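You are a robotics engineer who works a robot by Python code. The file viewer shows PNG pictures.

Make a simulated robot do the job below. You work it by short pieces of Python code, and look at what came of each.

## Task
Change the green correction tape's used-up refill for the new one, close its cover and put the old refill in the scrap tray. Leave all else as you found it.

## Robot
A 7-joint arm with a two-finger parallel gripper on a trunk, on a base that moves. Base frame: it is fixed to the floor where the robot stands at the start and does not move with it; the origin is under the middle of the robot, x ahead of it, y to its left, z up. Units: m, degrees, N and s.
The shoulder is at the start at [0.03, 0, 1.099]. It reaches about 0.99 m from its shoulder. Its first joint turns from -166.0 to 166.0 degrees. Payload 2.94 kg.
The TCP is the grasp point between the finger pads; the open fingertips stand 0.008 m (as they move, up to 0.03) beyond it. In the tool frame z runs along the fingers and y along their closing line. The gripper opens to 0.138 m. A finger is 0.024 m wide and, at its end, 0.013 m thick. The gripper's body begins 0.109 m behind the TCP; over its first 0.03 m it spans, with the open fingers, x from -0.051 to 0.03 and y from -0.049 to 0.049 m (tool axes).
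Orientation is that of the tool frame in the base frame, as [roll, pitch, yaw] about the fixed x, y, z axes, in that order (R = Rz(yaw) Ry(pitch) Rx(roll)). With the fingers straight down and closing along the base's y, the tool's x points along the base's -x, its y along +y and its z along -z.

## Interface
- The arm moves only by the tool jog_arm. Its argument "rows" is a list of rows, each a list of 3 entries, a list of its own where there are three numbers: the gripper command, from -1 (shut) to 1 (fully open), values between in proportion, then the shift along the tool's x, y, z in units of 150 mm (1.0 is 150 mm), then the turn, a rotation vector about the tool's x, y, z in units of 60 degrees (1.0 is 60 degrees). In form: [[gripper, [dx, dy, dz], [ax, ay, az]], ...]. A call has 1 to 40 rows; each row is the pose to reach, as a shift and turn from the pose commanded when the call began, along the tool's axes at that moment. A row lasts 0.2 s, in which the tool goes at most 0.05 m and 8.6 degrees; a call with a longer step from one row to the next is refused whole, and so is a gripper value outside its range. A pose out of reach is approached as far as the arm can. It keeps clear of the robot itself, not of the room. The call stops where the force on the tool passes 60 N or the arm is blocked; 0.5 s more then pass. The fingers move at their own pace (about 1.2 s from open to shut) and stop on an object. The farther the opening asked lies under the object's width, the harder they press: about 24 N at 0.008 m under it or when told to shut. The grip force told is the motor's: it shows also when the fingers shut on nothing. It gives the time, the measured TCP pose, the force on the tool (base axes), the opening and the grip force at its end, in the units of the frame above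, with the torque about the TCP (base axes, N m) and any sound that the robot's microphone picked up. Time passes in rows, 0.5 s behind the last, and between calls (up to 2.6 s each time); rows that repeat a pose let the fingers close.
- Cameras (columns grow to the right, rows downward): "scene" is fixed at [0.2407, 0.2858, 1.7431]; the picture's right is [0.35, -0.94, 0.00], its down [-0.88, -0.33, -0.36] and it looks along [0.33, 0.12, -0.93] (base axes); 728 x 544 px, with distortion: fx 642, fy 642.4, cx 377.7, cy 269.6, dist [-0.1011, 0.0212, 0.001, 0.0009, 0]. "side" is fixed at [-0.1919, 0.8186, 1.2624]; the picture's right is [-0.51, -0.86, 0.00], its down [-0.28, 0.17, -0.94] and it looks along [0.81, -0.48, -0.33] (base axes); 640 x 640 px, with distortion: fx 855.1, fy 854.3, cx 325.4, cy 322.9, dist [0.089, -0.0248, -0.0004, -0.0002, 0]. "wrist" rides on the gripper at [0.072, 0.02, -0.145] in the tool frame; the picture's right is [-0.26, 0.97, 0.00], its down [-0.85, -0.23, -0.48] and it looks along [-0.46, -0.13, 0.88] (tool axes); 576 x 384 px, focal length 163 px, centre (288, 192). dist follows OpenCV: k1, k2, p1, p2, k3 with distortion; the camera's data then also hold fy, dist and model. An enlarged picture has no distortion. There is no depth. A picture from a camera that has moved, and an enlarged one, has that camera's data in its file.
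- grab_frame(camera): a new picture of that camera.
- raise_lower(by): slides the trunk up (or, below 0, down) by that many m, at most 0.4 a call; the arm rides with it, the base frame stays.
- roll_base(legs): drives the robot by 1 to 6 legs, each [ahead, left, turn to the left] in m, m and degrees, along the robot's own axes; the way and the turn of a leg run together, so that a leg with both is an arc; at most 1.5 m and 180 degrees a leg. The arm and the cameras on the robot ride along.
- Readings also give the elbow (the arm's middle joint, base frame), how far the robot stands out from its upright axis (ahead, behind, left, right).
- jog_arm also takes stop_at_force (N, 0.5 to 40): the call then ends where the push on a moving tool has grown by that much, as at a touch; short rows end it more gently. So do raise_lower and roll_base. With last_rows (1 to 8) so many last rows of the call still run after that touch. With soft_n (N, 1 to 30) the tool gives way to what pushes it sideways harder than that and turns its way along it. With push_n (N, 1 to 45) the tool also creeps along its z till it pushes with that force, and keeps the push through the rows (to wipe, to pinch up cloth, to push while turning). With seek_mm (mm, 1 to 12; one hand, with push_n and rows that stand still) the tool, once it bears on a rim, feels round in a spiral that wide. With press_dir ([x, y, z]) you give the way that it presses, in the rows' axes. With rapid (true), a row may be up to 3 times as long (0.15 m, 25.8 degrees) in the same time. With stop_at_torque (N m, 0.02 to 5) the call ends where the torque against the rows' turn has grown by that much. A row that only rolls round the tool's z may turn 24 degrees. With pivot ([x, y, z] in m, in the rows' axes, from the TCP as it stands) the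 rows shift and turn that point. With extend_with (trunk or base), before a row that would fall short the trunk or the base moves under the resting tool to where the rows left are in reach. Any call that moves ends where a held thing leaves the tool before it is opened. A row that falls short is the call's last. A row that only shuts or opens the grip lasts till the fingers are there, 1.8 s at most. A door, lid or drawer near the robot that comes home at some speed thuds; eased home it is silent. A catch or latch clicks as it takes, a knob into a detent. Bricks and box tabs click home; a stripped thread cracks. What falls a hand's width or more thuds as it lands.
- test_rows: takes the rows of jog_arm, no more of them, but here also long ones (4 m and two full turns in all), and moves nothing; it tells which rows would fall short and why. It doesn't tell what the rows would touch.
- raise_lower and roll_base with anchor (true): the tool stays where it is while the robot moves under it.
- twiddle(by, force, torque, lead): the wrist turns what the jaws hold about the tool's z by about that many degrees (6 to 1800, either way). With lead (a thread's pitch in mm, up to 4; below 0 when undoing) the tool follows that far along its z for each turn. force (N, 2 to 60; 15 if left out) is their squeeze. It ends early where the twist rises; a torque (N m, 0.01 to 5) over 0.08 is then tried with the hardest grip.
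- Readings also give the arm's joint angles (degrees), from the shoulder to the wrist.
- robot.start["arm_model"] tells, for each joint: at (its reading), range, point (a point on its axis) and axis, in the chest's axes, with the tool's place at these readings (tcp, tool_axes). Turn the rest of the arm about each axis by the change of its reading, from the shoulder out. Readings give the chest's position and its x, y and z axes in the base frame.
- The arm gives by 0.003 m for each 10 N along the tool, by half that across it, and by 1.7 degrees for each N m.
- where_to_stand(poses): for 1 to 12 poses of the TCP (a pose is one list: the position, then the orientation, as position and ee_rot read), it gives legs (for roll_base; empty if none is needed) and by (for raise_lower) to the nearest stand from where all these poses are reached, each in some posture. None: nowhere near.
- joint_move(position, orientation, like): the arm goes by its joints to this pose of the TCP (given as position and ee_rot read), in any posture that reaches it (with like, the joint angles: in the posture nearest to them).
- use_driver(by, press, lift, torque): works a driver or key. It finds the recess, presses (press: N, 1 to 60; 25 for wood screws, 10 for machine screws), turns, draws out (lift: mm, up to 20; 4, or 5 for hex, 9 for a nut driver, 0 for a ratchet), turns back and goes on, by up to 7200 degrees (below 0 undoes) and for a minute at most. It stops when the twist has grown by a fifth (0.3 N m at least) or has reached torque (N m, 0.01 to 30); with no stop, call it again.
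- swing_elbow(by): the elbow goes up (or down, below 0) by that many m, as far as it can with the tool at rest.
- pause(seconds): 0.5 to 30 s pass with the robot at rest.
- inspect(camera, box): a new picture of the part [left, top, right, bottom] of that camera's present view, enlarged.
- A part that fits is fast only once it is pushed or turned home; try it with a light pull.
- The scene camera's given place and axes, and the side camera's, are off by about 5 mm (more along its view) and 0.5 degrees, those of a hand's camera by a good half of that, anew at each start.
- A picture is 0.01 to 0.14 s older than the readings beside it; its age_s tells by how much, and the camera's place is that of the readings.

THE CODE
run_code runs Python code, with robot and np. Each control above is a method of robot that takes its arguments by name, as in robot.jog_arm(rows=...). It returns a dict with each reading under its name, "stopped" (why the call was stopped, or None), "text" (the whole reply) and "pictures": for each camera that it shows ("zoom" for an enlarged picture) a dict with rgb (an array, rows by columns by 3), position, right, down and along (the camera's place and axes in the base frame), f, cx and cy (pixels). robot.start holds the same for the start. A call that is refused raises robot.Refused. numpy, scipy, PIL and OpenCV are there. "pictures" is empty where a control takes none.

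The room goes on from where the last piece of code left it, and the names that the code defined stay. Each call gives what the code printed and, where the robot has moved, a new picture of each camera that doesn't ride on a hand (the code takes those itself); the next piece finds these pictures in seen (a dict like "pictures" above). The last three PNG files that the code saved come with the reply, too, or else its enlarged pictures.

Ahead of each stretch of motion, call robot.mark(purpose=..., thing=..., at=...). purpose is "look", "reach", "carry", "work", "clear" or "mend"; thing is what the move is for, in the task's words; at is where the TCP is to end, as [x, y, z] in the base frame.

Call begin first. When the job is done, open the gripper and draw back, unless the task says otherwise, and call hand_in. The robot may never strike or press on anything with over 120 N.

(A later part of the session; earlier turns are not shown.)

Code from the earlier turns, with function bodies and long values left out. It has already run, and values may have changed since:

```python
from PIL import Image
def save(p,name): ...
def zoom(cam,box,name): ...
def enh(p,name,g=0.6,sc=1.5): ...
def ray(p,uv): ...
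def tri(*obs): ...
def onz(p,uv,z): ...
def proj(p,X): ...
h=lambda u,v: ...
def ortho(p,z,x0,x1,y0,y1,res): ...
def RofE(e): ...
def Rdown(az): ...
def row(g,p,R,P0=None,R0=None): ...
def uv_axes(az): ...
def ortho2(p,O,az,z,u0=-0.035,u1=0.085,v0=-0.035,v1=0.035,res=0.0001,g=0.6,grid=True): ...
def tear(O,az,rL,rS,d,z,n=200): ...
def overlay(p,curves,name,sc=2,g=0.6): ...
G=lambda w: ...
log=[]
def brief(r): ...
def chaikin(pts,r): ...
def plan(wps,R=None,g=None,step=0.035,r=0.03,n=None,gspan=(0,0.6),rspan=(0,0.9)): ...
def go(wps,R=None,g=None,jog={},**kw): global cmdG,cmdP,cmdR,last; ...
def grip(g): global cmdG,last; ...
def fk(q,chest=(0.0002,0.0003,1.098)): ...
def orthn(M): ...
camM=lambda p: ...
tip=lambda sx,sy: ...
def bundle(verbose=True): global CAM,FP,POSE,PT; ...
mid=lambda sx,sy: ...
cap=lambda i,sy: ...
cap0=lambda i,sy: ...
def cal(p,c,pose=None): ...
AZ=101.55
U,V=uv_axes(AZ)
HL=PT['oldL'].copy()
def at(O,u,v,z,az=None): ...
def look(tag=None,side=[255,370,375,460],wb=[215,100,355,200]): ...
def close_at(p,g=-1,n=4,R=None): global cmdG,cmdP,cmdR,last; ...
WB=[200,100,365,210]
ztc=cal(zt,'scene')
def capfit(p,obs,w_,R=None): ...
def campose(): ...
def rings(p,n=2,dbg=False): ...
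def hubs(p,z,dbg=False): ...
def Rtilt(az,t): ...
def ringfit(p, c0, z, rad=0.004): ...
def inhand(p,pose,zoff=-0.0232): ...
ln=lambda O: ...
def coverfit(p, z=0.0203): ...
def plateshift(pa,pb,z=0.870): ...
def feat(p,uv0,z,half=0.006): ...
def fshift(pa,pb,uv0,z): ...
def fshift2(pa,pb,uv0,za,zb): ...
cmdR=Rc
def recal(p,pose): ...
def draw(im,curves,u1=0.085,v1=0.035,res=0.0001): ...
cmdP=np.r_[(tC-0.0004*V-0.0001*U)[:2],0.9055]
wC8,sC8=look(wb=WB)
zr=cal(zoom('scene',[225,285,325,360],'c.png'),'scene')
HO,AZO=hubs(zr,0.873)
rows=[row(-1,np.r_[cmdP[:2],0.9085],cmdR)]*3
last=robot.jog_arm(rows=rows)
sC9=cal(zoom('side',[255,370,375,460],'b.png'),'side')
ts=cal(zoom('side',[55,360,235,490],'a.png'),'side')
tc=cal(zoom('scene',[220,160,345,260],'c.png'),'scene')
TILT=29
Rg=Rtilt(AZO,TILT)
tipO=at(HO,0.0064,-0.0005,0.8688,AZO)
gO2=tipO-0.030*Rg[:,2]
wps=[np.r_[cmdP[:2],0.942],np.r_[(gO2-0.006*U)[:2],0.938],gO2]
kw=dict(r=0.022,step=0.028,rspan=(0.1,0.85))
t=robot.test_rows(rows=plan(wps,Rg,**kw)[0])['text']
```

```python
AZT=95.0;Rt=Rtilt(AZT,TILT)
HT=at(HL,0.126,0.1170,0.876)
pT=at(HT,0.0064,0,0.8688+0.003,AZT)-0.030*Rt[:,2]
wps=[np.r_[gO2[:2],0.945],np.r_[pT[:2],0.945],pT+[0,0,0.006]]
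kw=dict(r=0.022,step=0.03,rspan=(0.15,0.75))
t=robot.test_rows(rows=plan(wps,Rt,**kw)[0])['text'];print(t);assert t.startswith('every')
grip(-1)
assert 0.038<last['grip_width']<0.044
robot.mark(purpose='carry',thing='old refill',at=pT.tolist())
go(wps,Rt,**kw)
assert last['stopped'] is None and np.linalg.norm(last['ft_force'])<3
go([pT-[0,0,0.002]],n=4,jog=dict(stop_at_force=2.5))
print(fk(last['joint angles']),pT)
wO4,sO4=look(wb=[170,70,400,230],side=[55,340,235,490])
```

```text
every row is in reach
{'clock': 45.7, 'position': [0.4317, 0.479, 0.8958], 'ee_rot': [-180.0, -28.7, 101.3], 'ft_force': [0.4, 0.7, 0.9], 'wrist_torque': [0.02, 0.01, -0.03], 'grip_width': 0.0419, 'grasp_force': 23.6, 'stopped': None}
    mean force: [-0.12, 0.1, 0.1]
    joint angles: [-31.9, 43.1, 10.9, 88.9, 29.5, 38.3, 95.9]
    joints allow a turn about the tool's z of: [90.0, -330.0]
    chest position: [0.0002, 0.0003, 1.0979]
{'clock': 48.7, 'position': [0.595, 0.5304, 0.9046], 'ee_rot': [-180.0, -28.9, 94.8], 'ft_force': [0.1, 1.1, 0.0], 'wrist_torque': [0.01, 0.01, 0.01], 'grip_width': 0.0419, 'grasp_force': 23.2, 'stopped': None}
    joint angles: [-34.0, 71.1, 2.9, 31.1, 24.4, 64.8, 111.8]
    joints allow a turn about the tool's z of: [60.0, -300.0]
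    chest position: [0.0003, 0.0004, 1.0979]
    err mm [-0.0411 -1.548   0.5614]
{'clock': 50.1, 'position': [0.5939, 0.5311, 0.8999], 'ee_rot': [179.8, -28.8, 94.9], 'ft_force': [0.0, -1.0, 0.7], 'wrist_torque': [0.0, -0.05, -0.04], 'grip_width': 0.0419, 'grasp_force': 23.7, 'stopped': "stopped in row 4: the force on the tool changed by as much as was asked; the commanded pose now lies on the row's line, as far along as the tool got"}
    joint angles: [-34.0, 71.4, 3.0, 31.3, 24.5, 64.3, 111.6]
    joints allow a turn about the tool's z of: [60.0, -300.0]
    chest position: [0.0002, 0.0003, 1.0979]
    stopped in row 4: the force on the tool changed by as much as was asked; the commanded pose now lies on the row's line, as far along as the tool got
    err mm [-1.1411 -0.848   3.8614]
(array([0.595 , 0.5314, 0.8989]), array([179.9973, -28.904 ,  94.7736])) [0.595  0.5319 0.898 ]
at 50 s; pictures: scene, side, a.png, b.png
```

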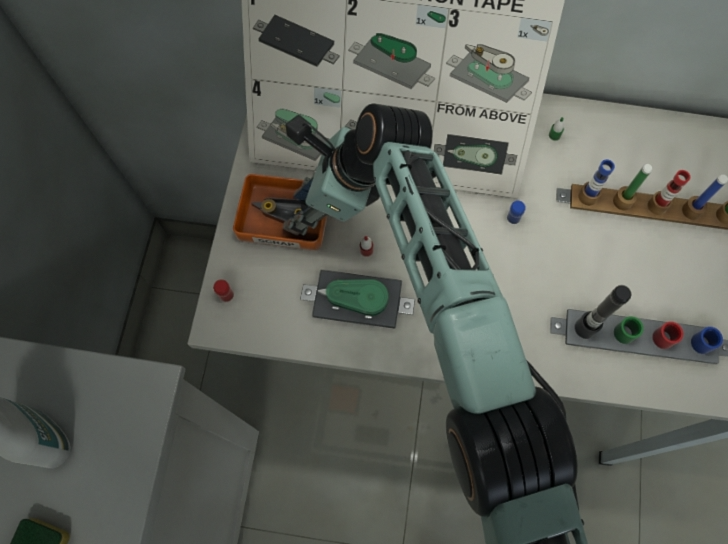

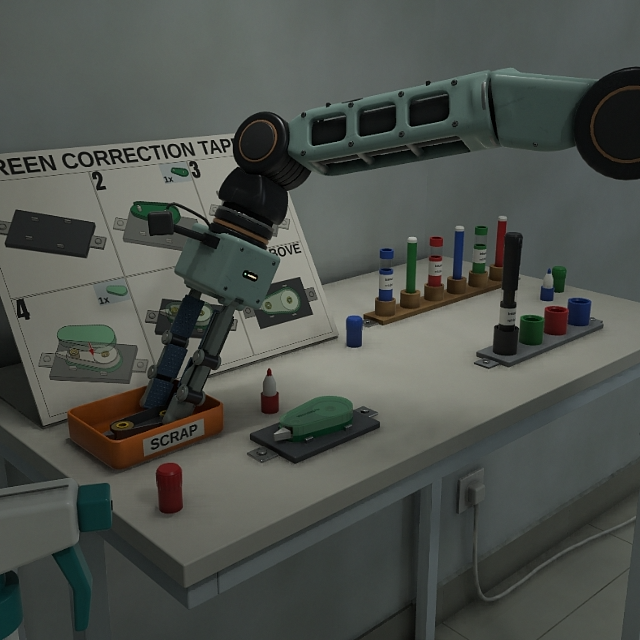

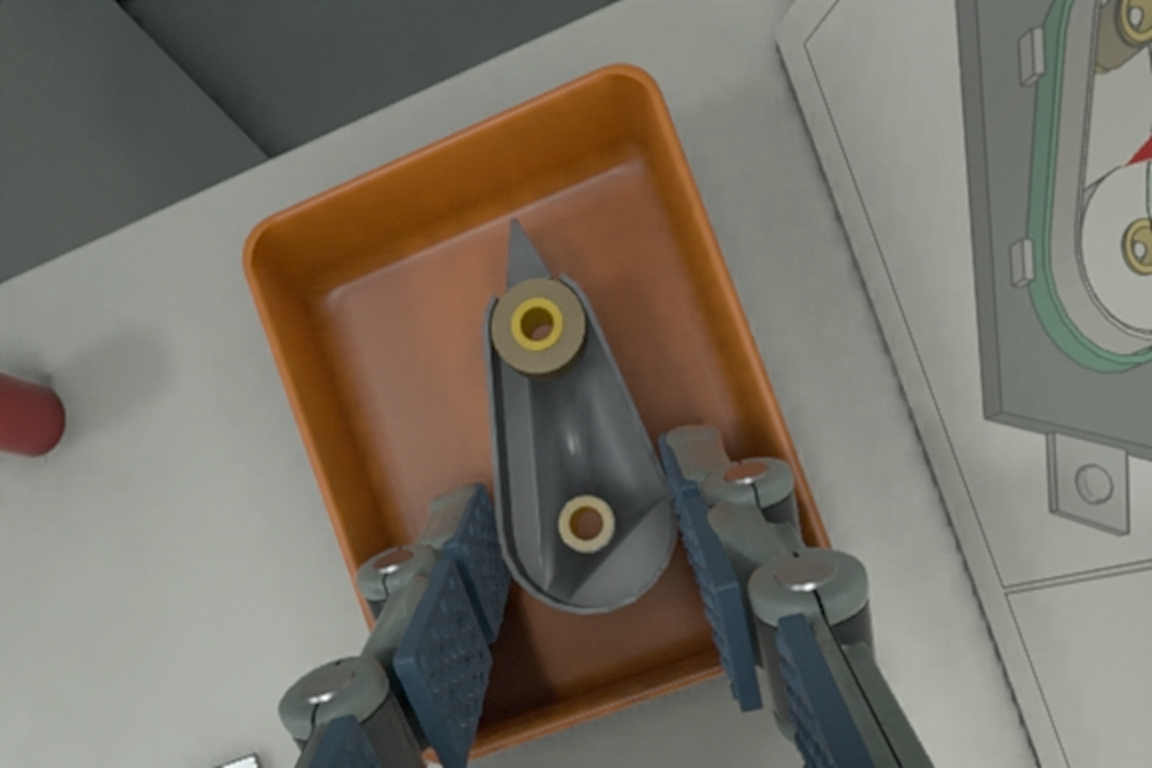

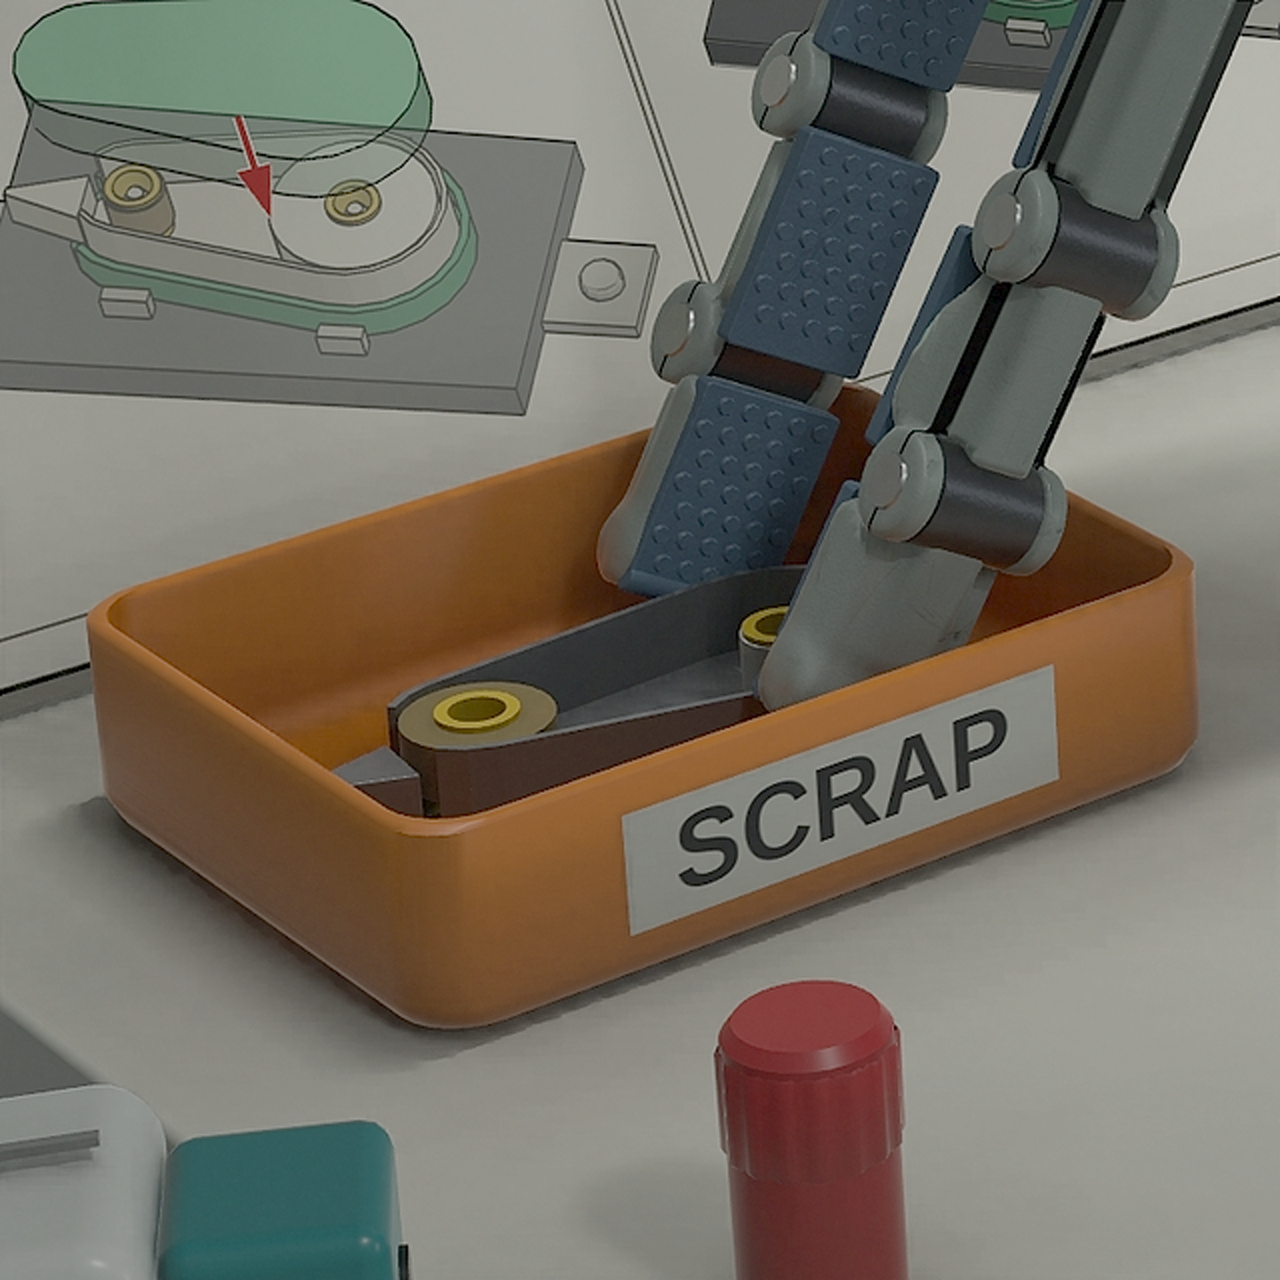

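```python
cmdP[2]=0.899
endP=np.array([0.40,0.36,1.05])
robot.mark(purpose='clear',thing='old refill',at=endP.tolist())
grip(G(0.051))
wps=[cmdP+np.array([0,0,0.075])-0.022*U,endP]
kw=dict(r=0.035,step=0.04,gspan=(0.35,0.95))
t=robot.test_rows(rows=plan(wps,None,1.0,**kw)[0])['text'];print(t);assert t.startswith('every')
go(wps,None,1.0,**kw)
f1=zoom('side',[268,385,362,455],'a.png');enh(f1,'a.png',0.6,2)
f2=zoom('scene',[200,160,430,340],'b.png');enh(f2,'b.png',0.7,2)
f3=robot.grab_frame(camera='wrist')['pictures']['wrist'];enh(f3,'c.png',0.8,2)
```

```text
{'clock': 50.8, 'position': [0.5938, 0.5311, 0.8999], 'ee_rot': [179.9, -28.9, 94.9], 'ft_force': [0.2, 0.5, -0.3], 'wrist_torque': [-0.01, 0.01, 0.0], 'grip_width': 0.0507, 'grasp_force': 0.0, 'stopped': None}
    mean force: [-0.03, -0.06, 0.16]
    joint angles: [-34.0, 71.4, 3.0, 31.4, 24.5, 64.2, 111.6]
    joints allow a turn about the tool's z of: [60.0, -300.0]
    chest position: [0.0002, 0.0003, 1.0979]
every row is in reach
{'clock': 53.7, 'position': [0.3996, 0.3591, 1.0503], 'ee_rot': [180.0, -29.1, 94.8], 'ft_force': [-0.1, -0.2, -0.2], 'wrist_torque': [0.02, 0.01, 0.02], 'grip_width': 0.1376, 'grasp_force': 0.0, 'stopped': None}
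    joint angles: [-24.7, 14.9, 7.2, 106.1, 32.0, 49.8, 97.7]
    joints allow a turn about the tool's z of: [80.0, -340.0]
    chest position: [0.0002, 0.0003, 1.0979]
    err mm [-0.4 -0.9  0.3]
at 54 s; pictures: scene, side, a.png, b.png, c.png
```

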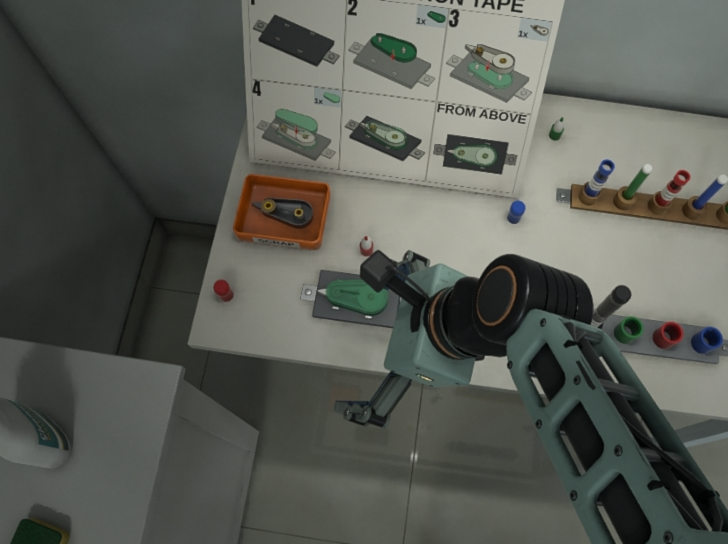

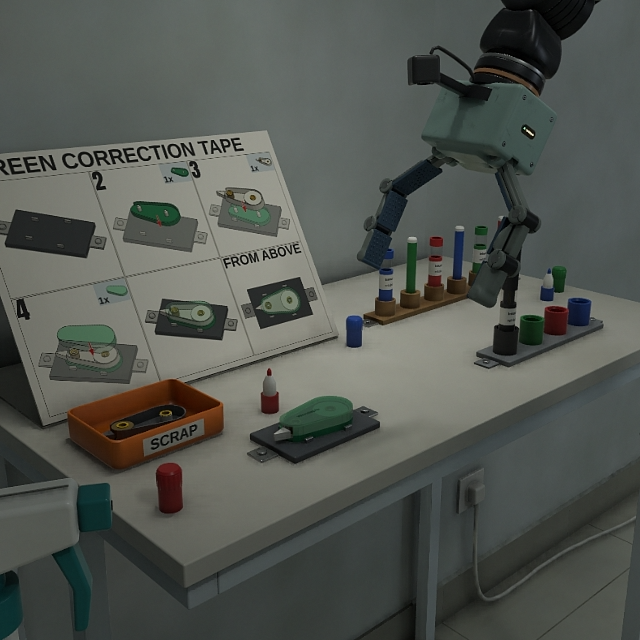

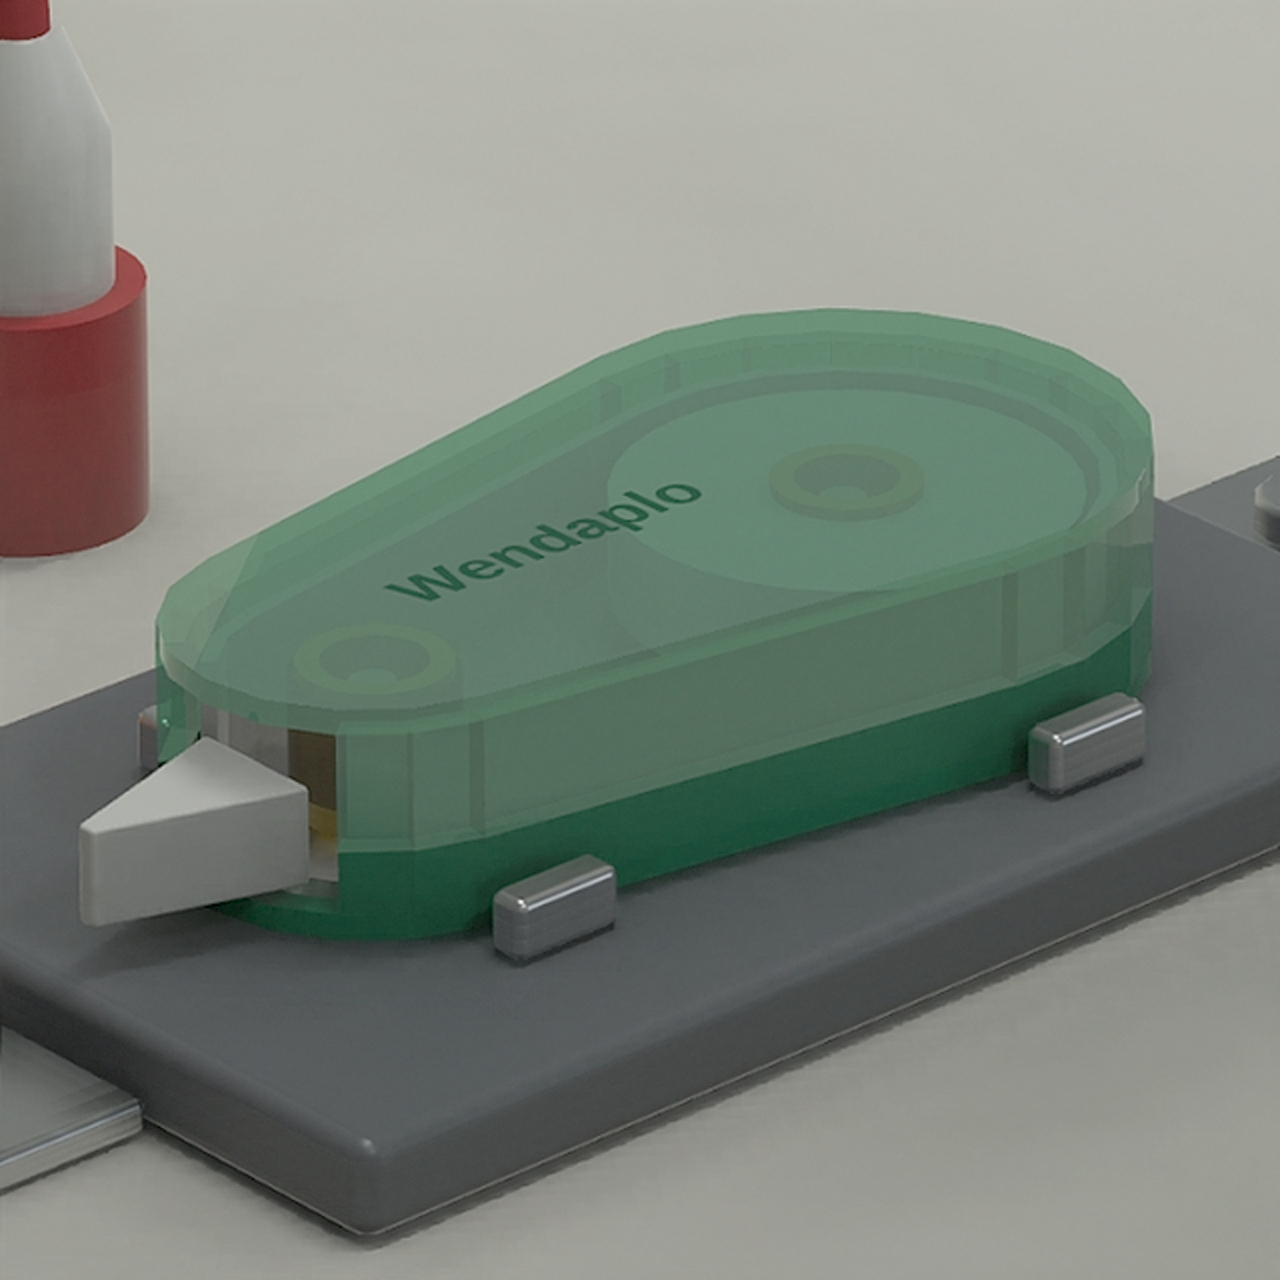

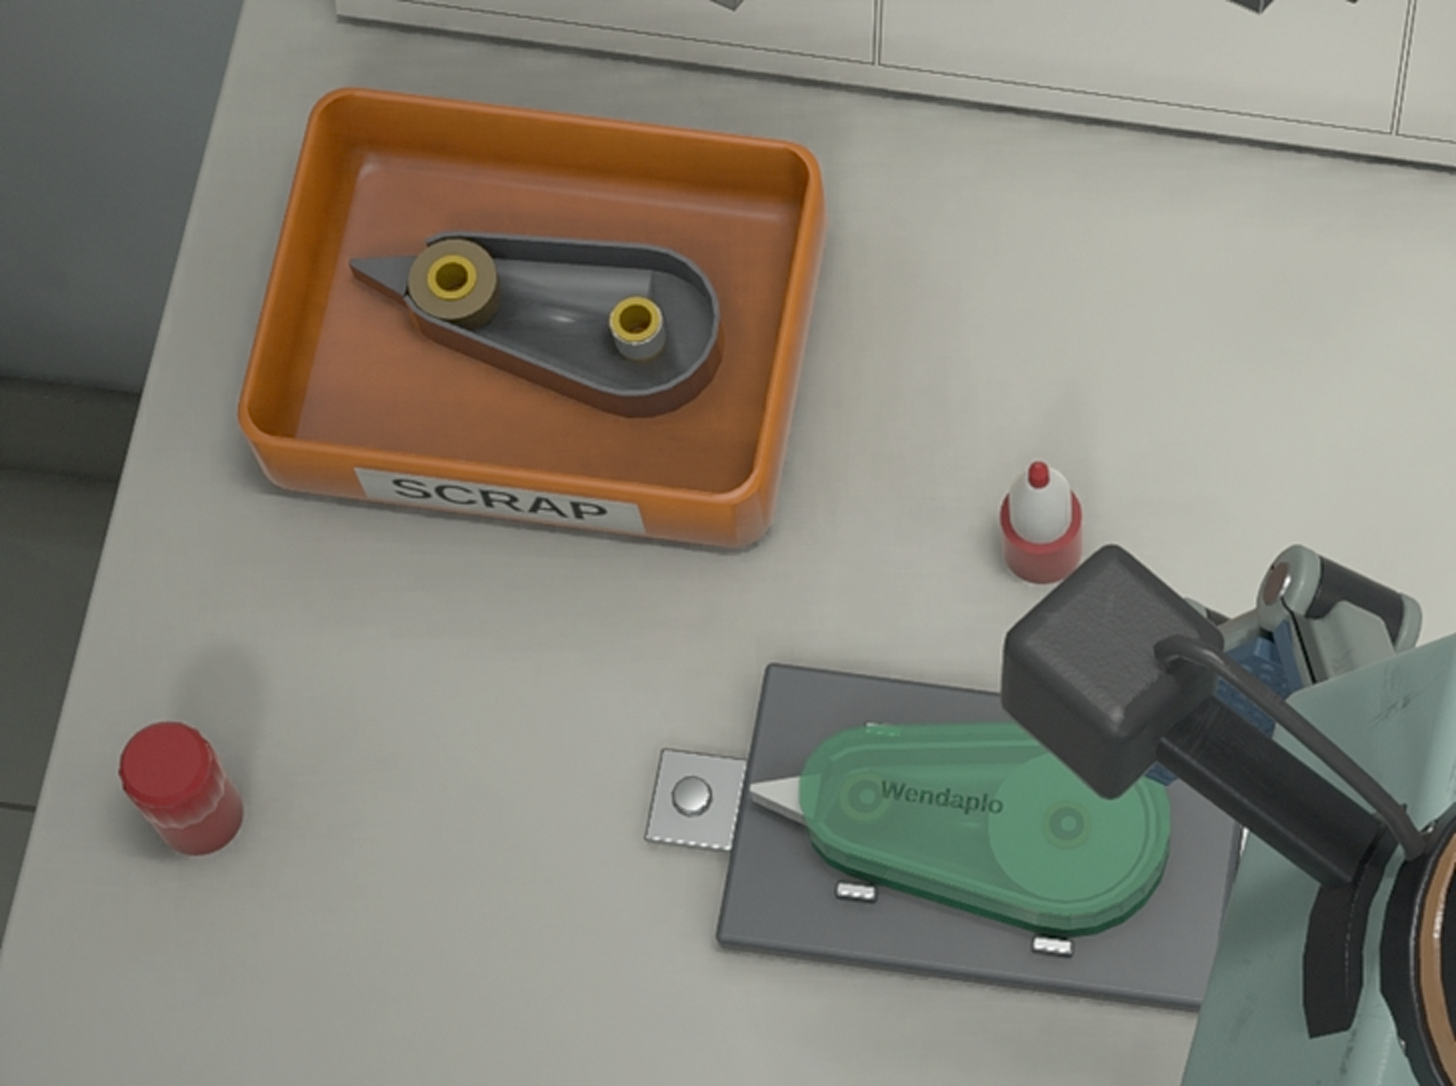

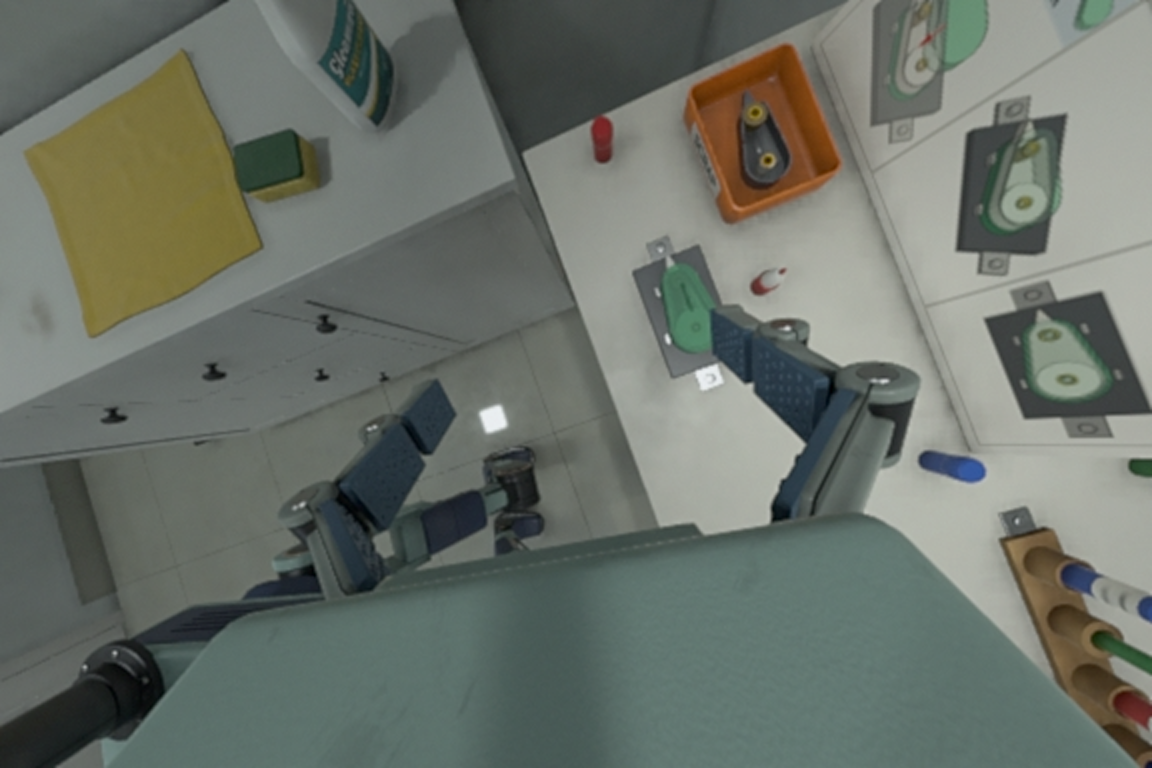

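Request:
hand_in()

```text
Handed in.
```

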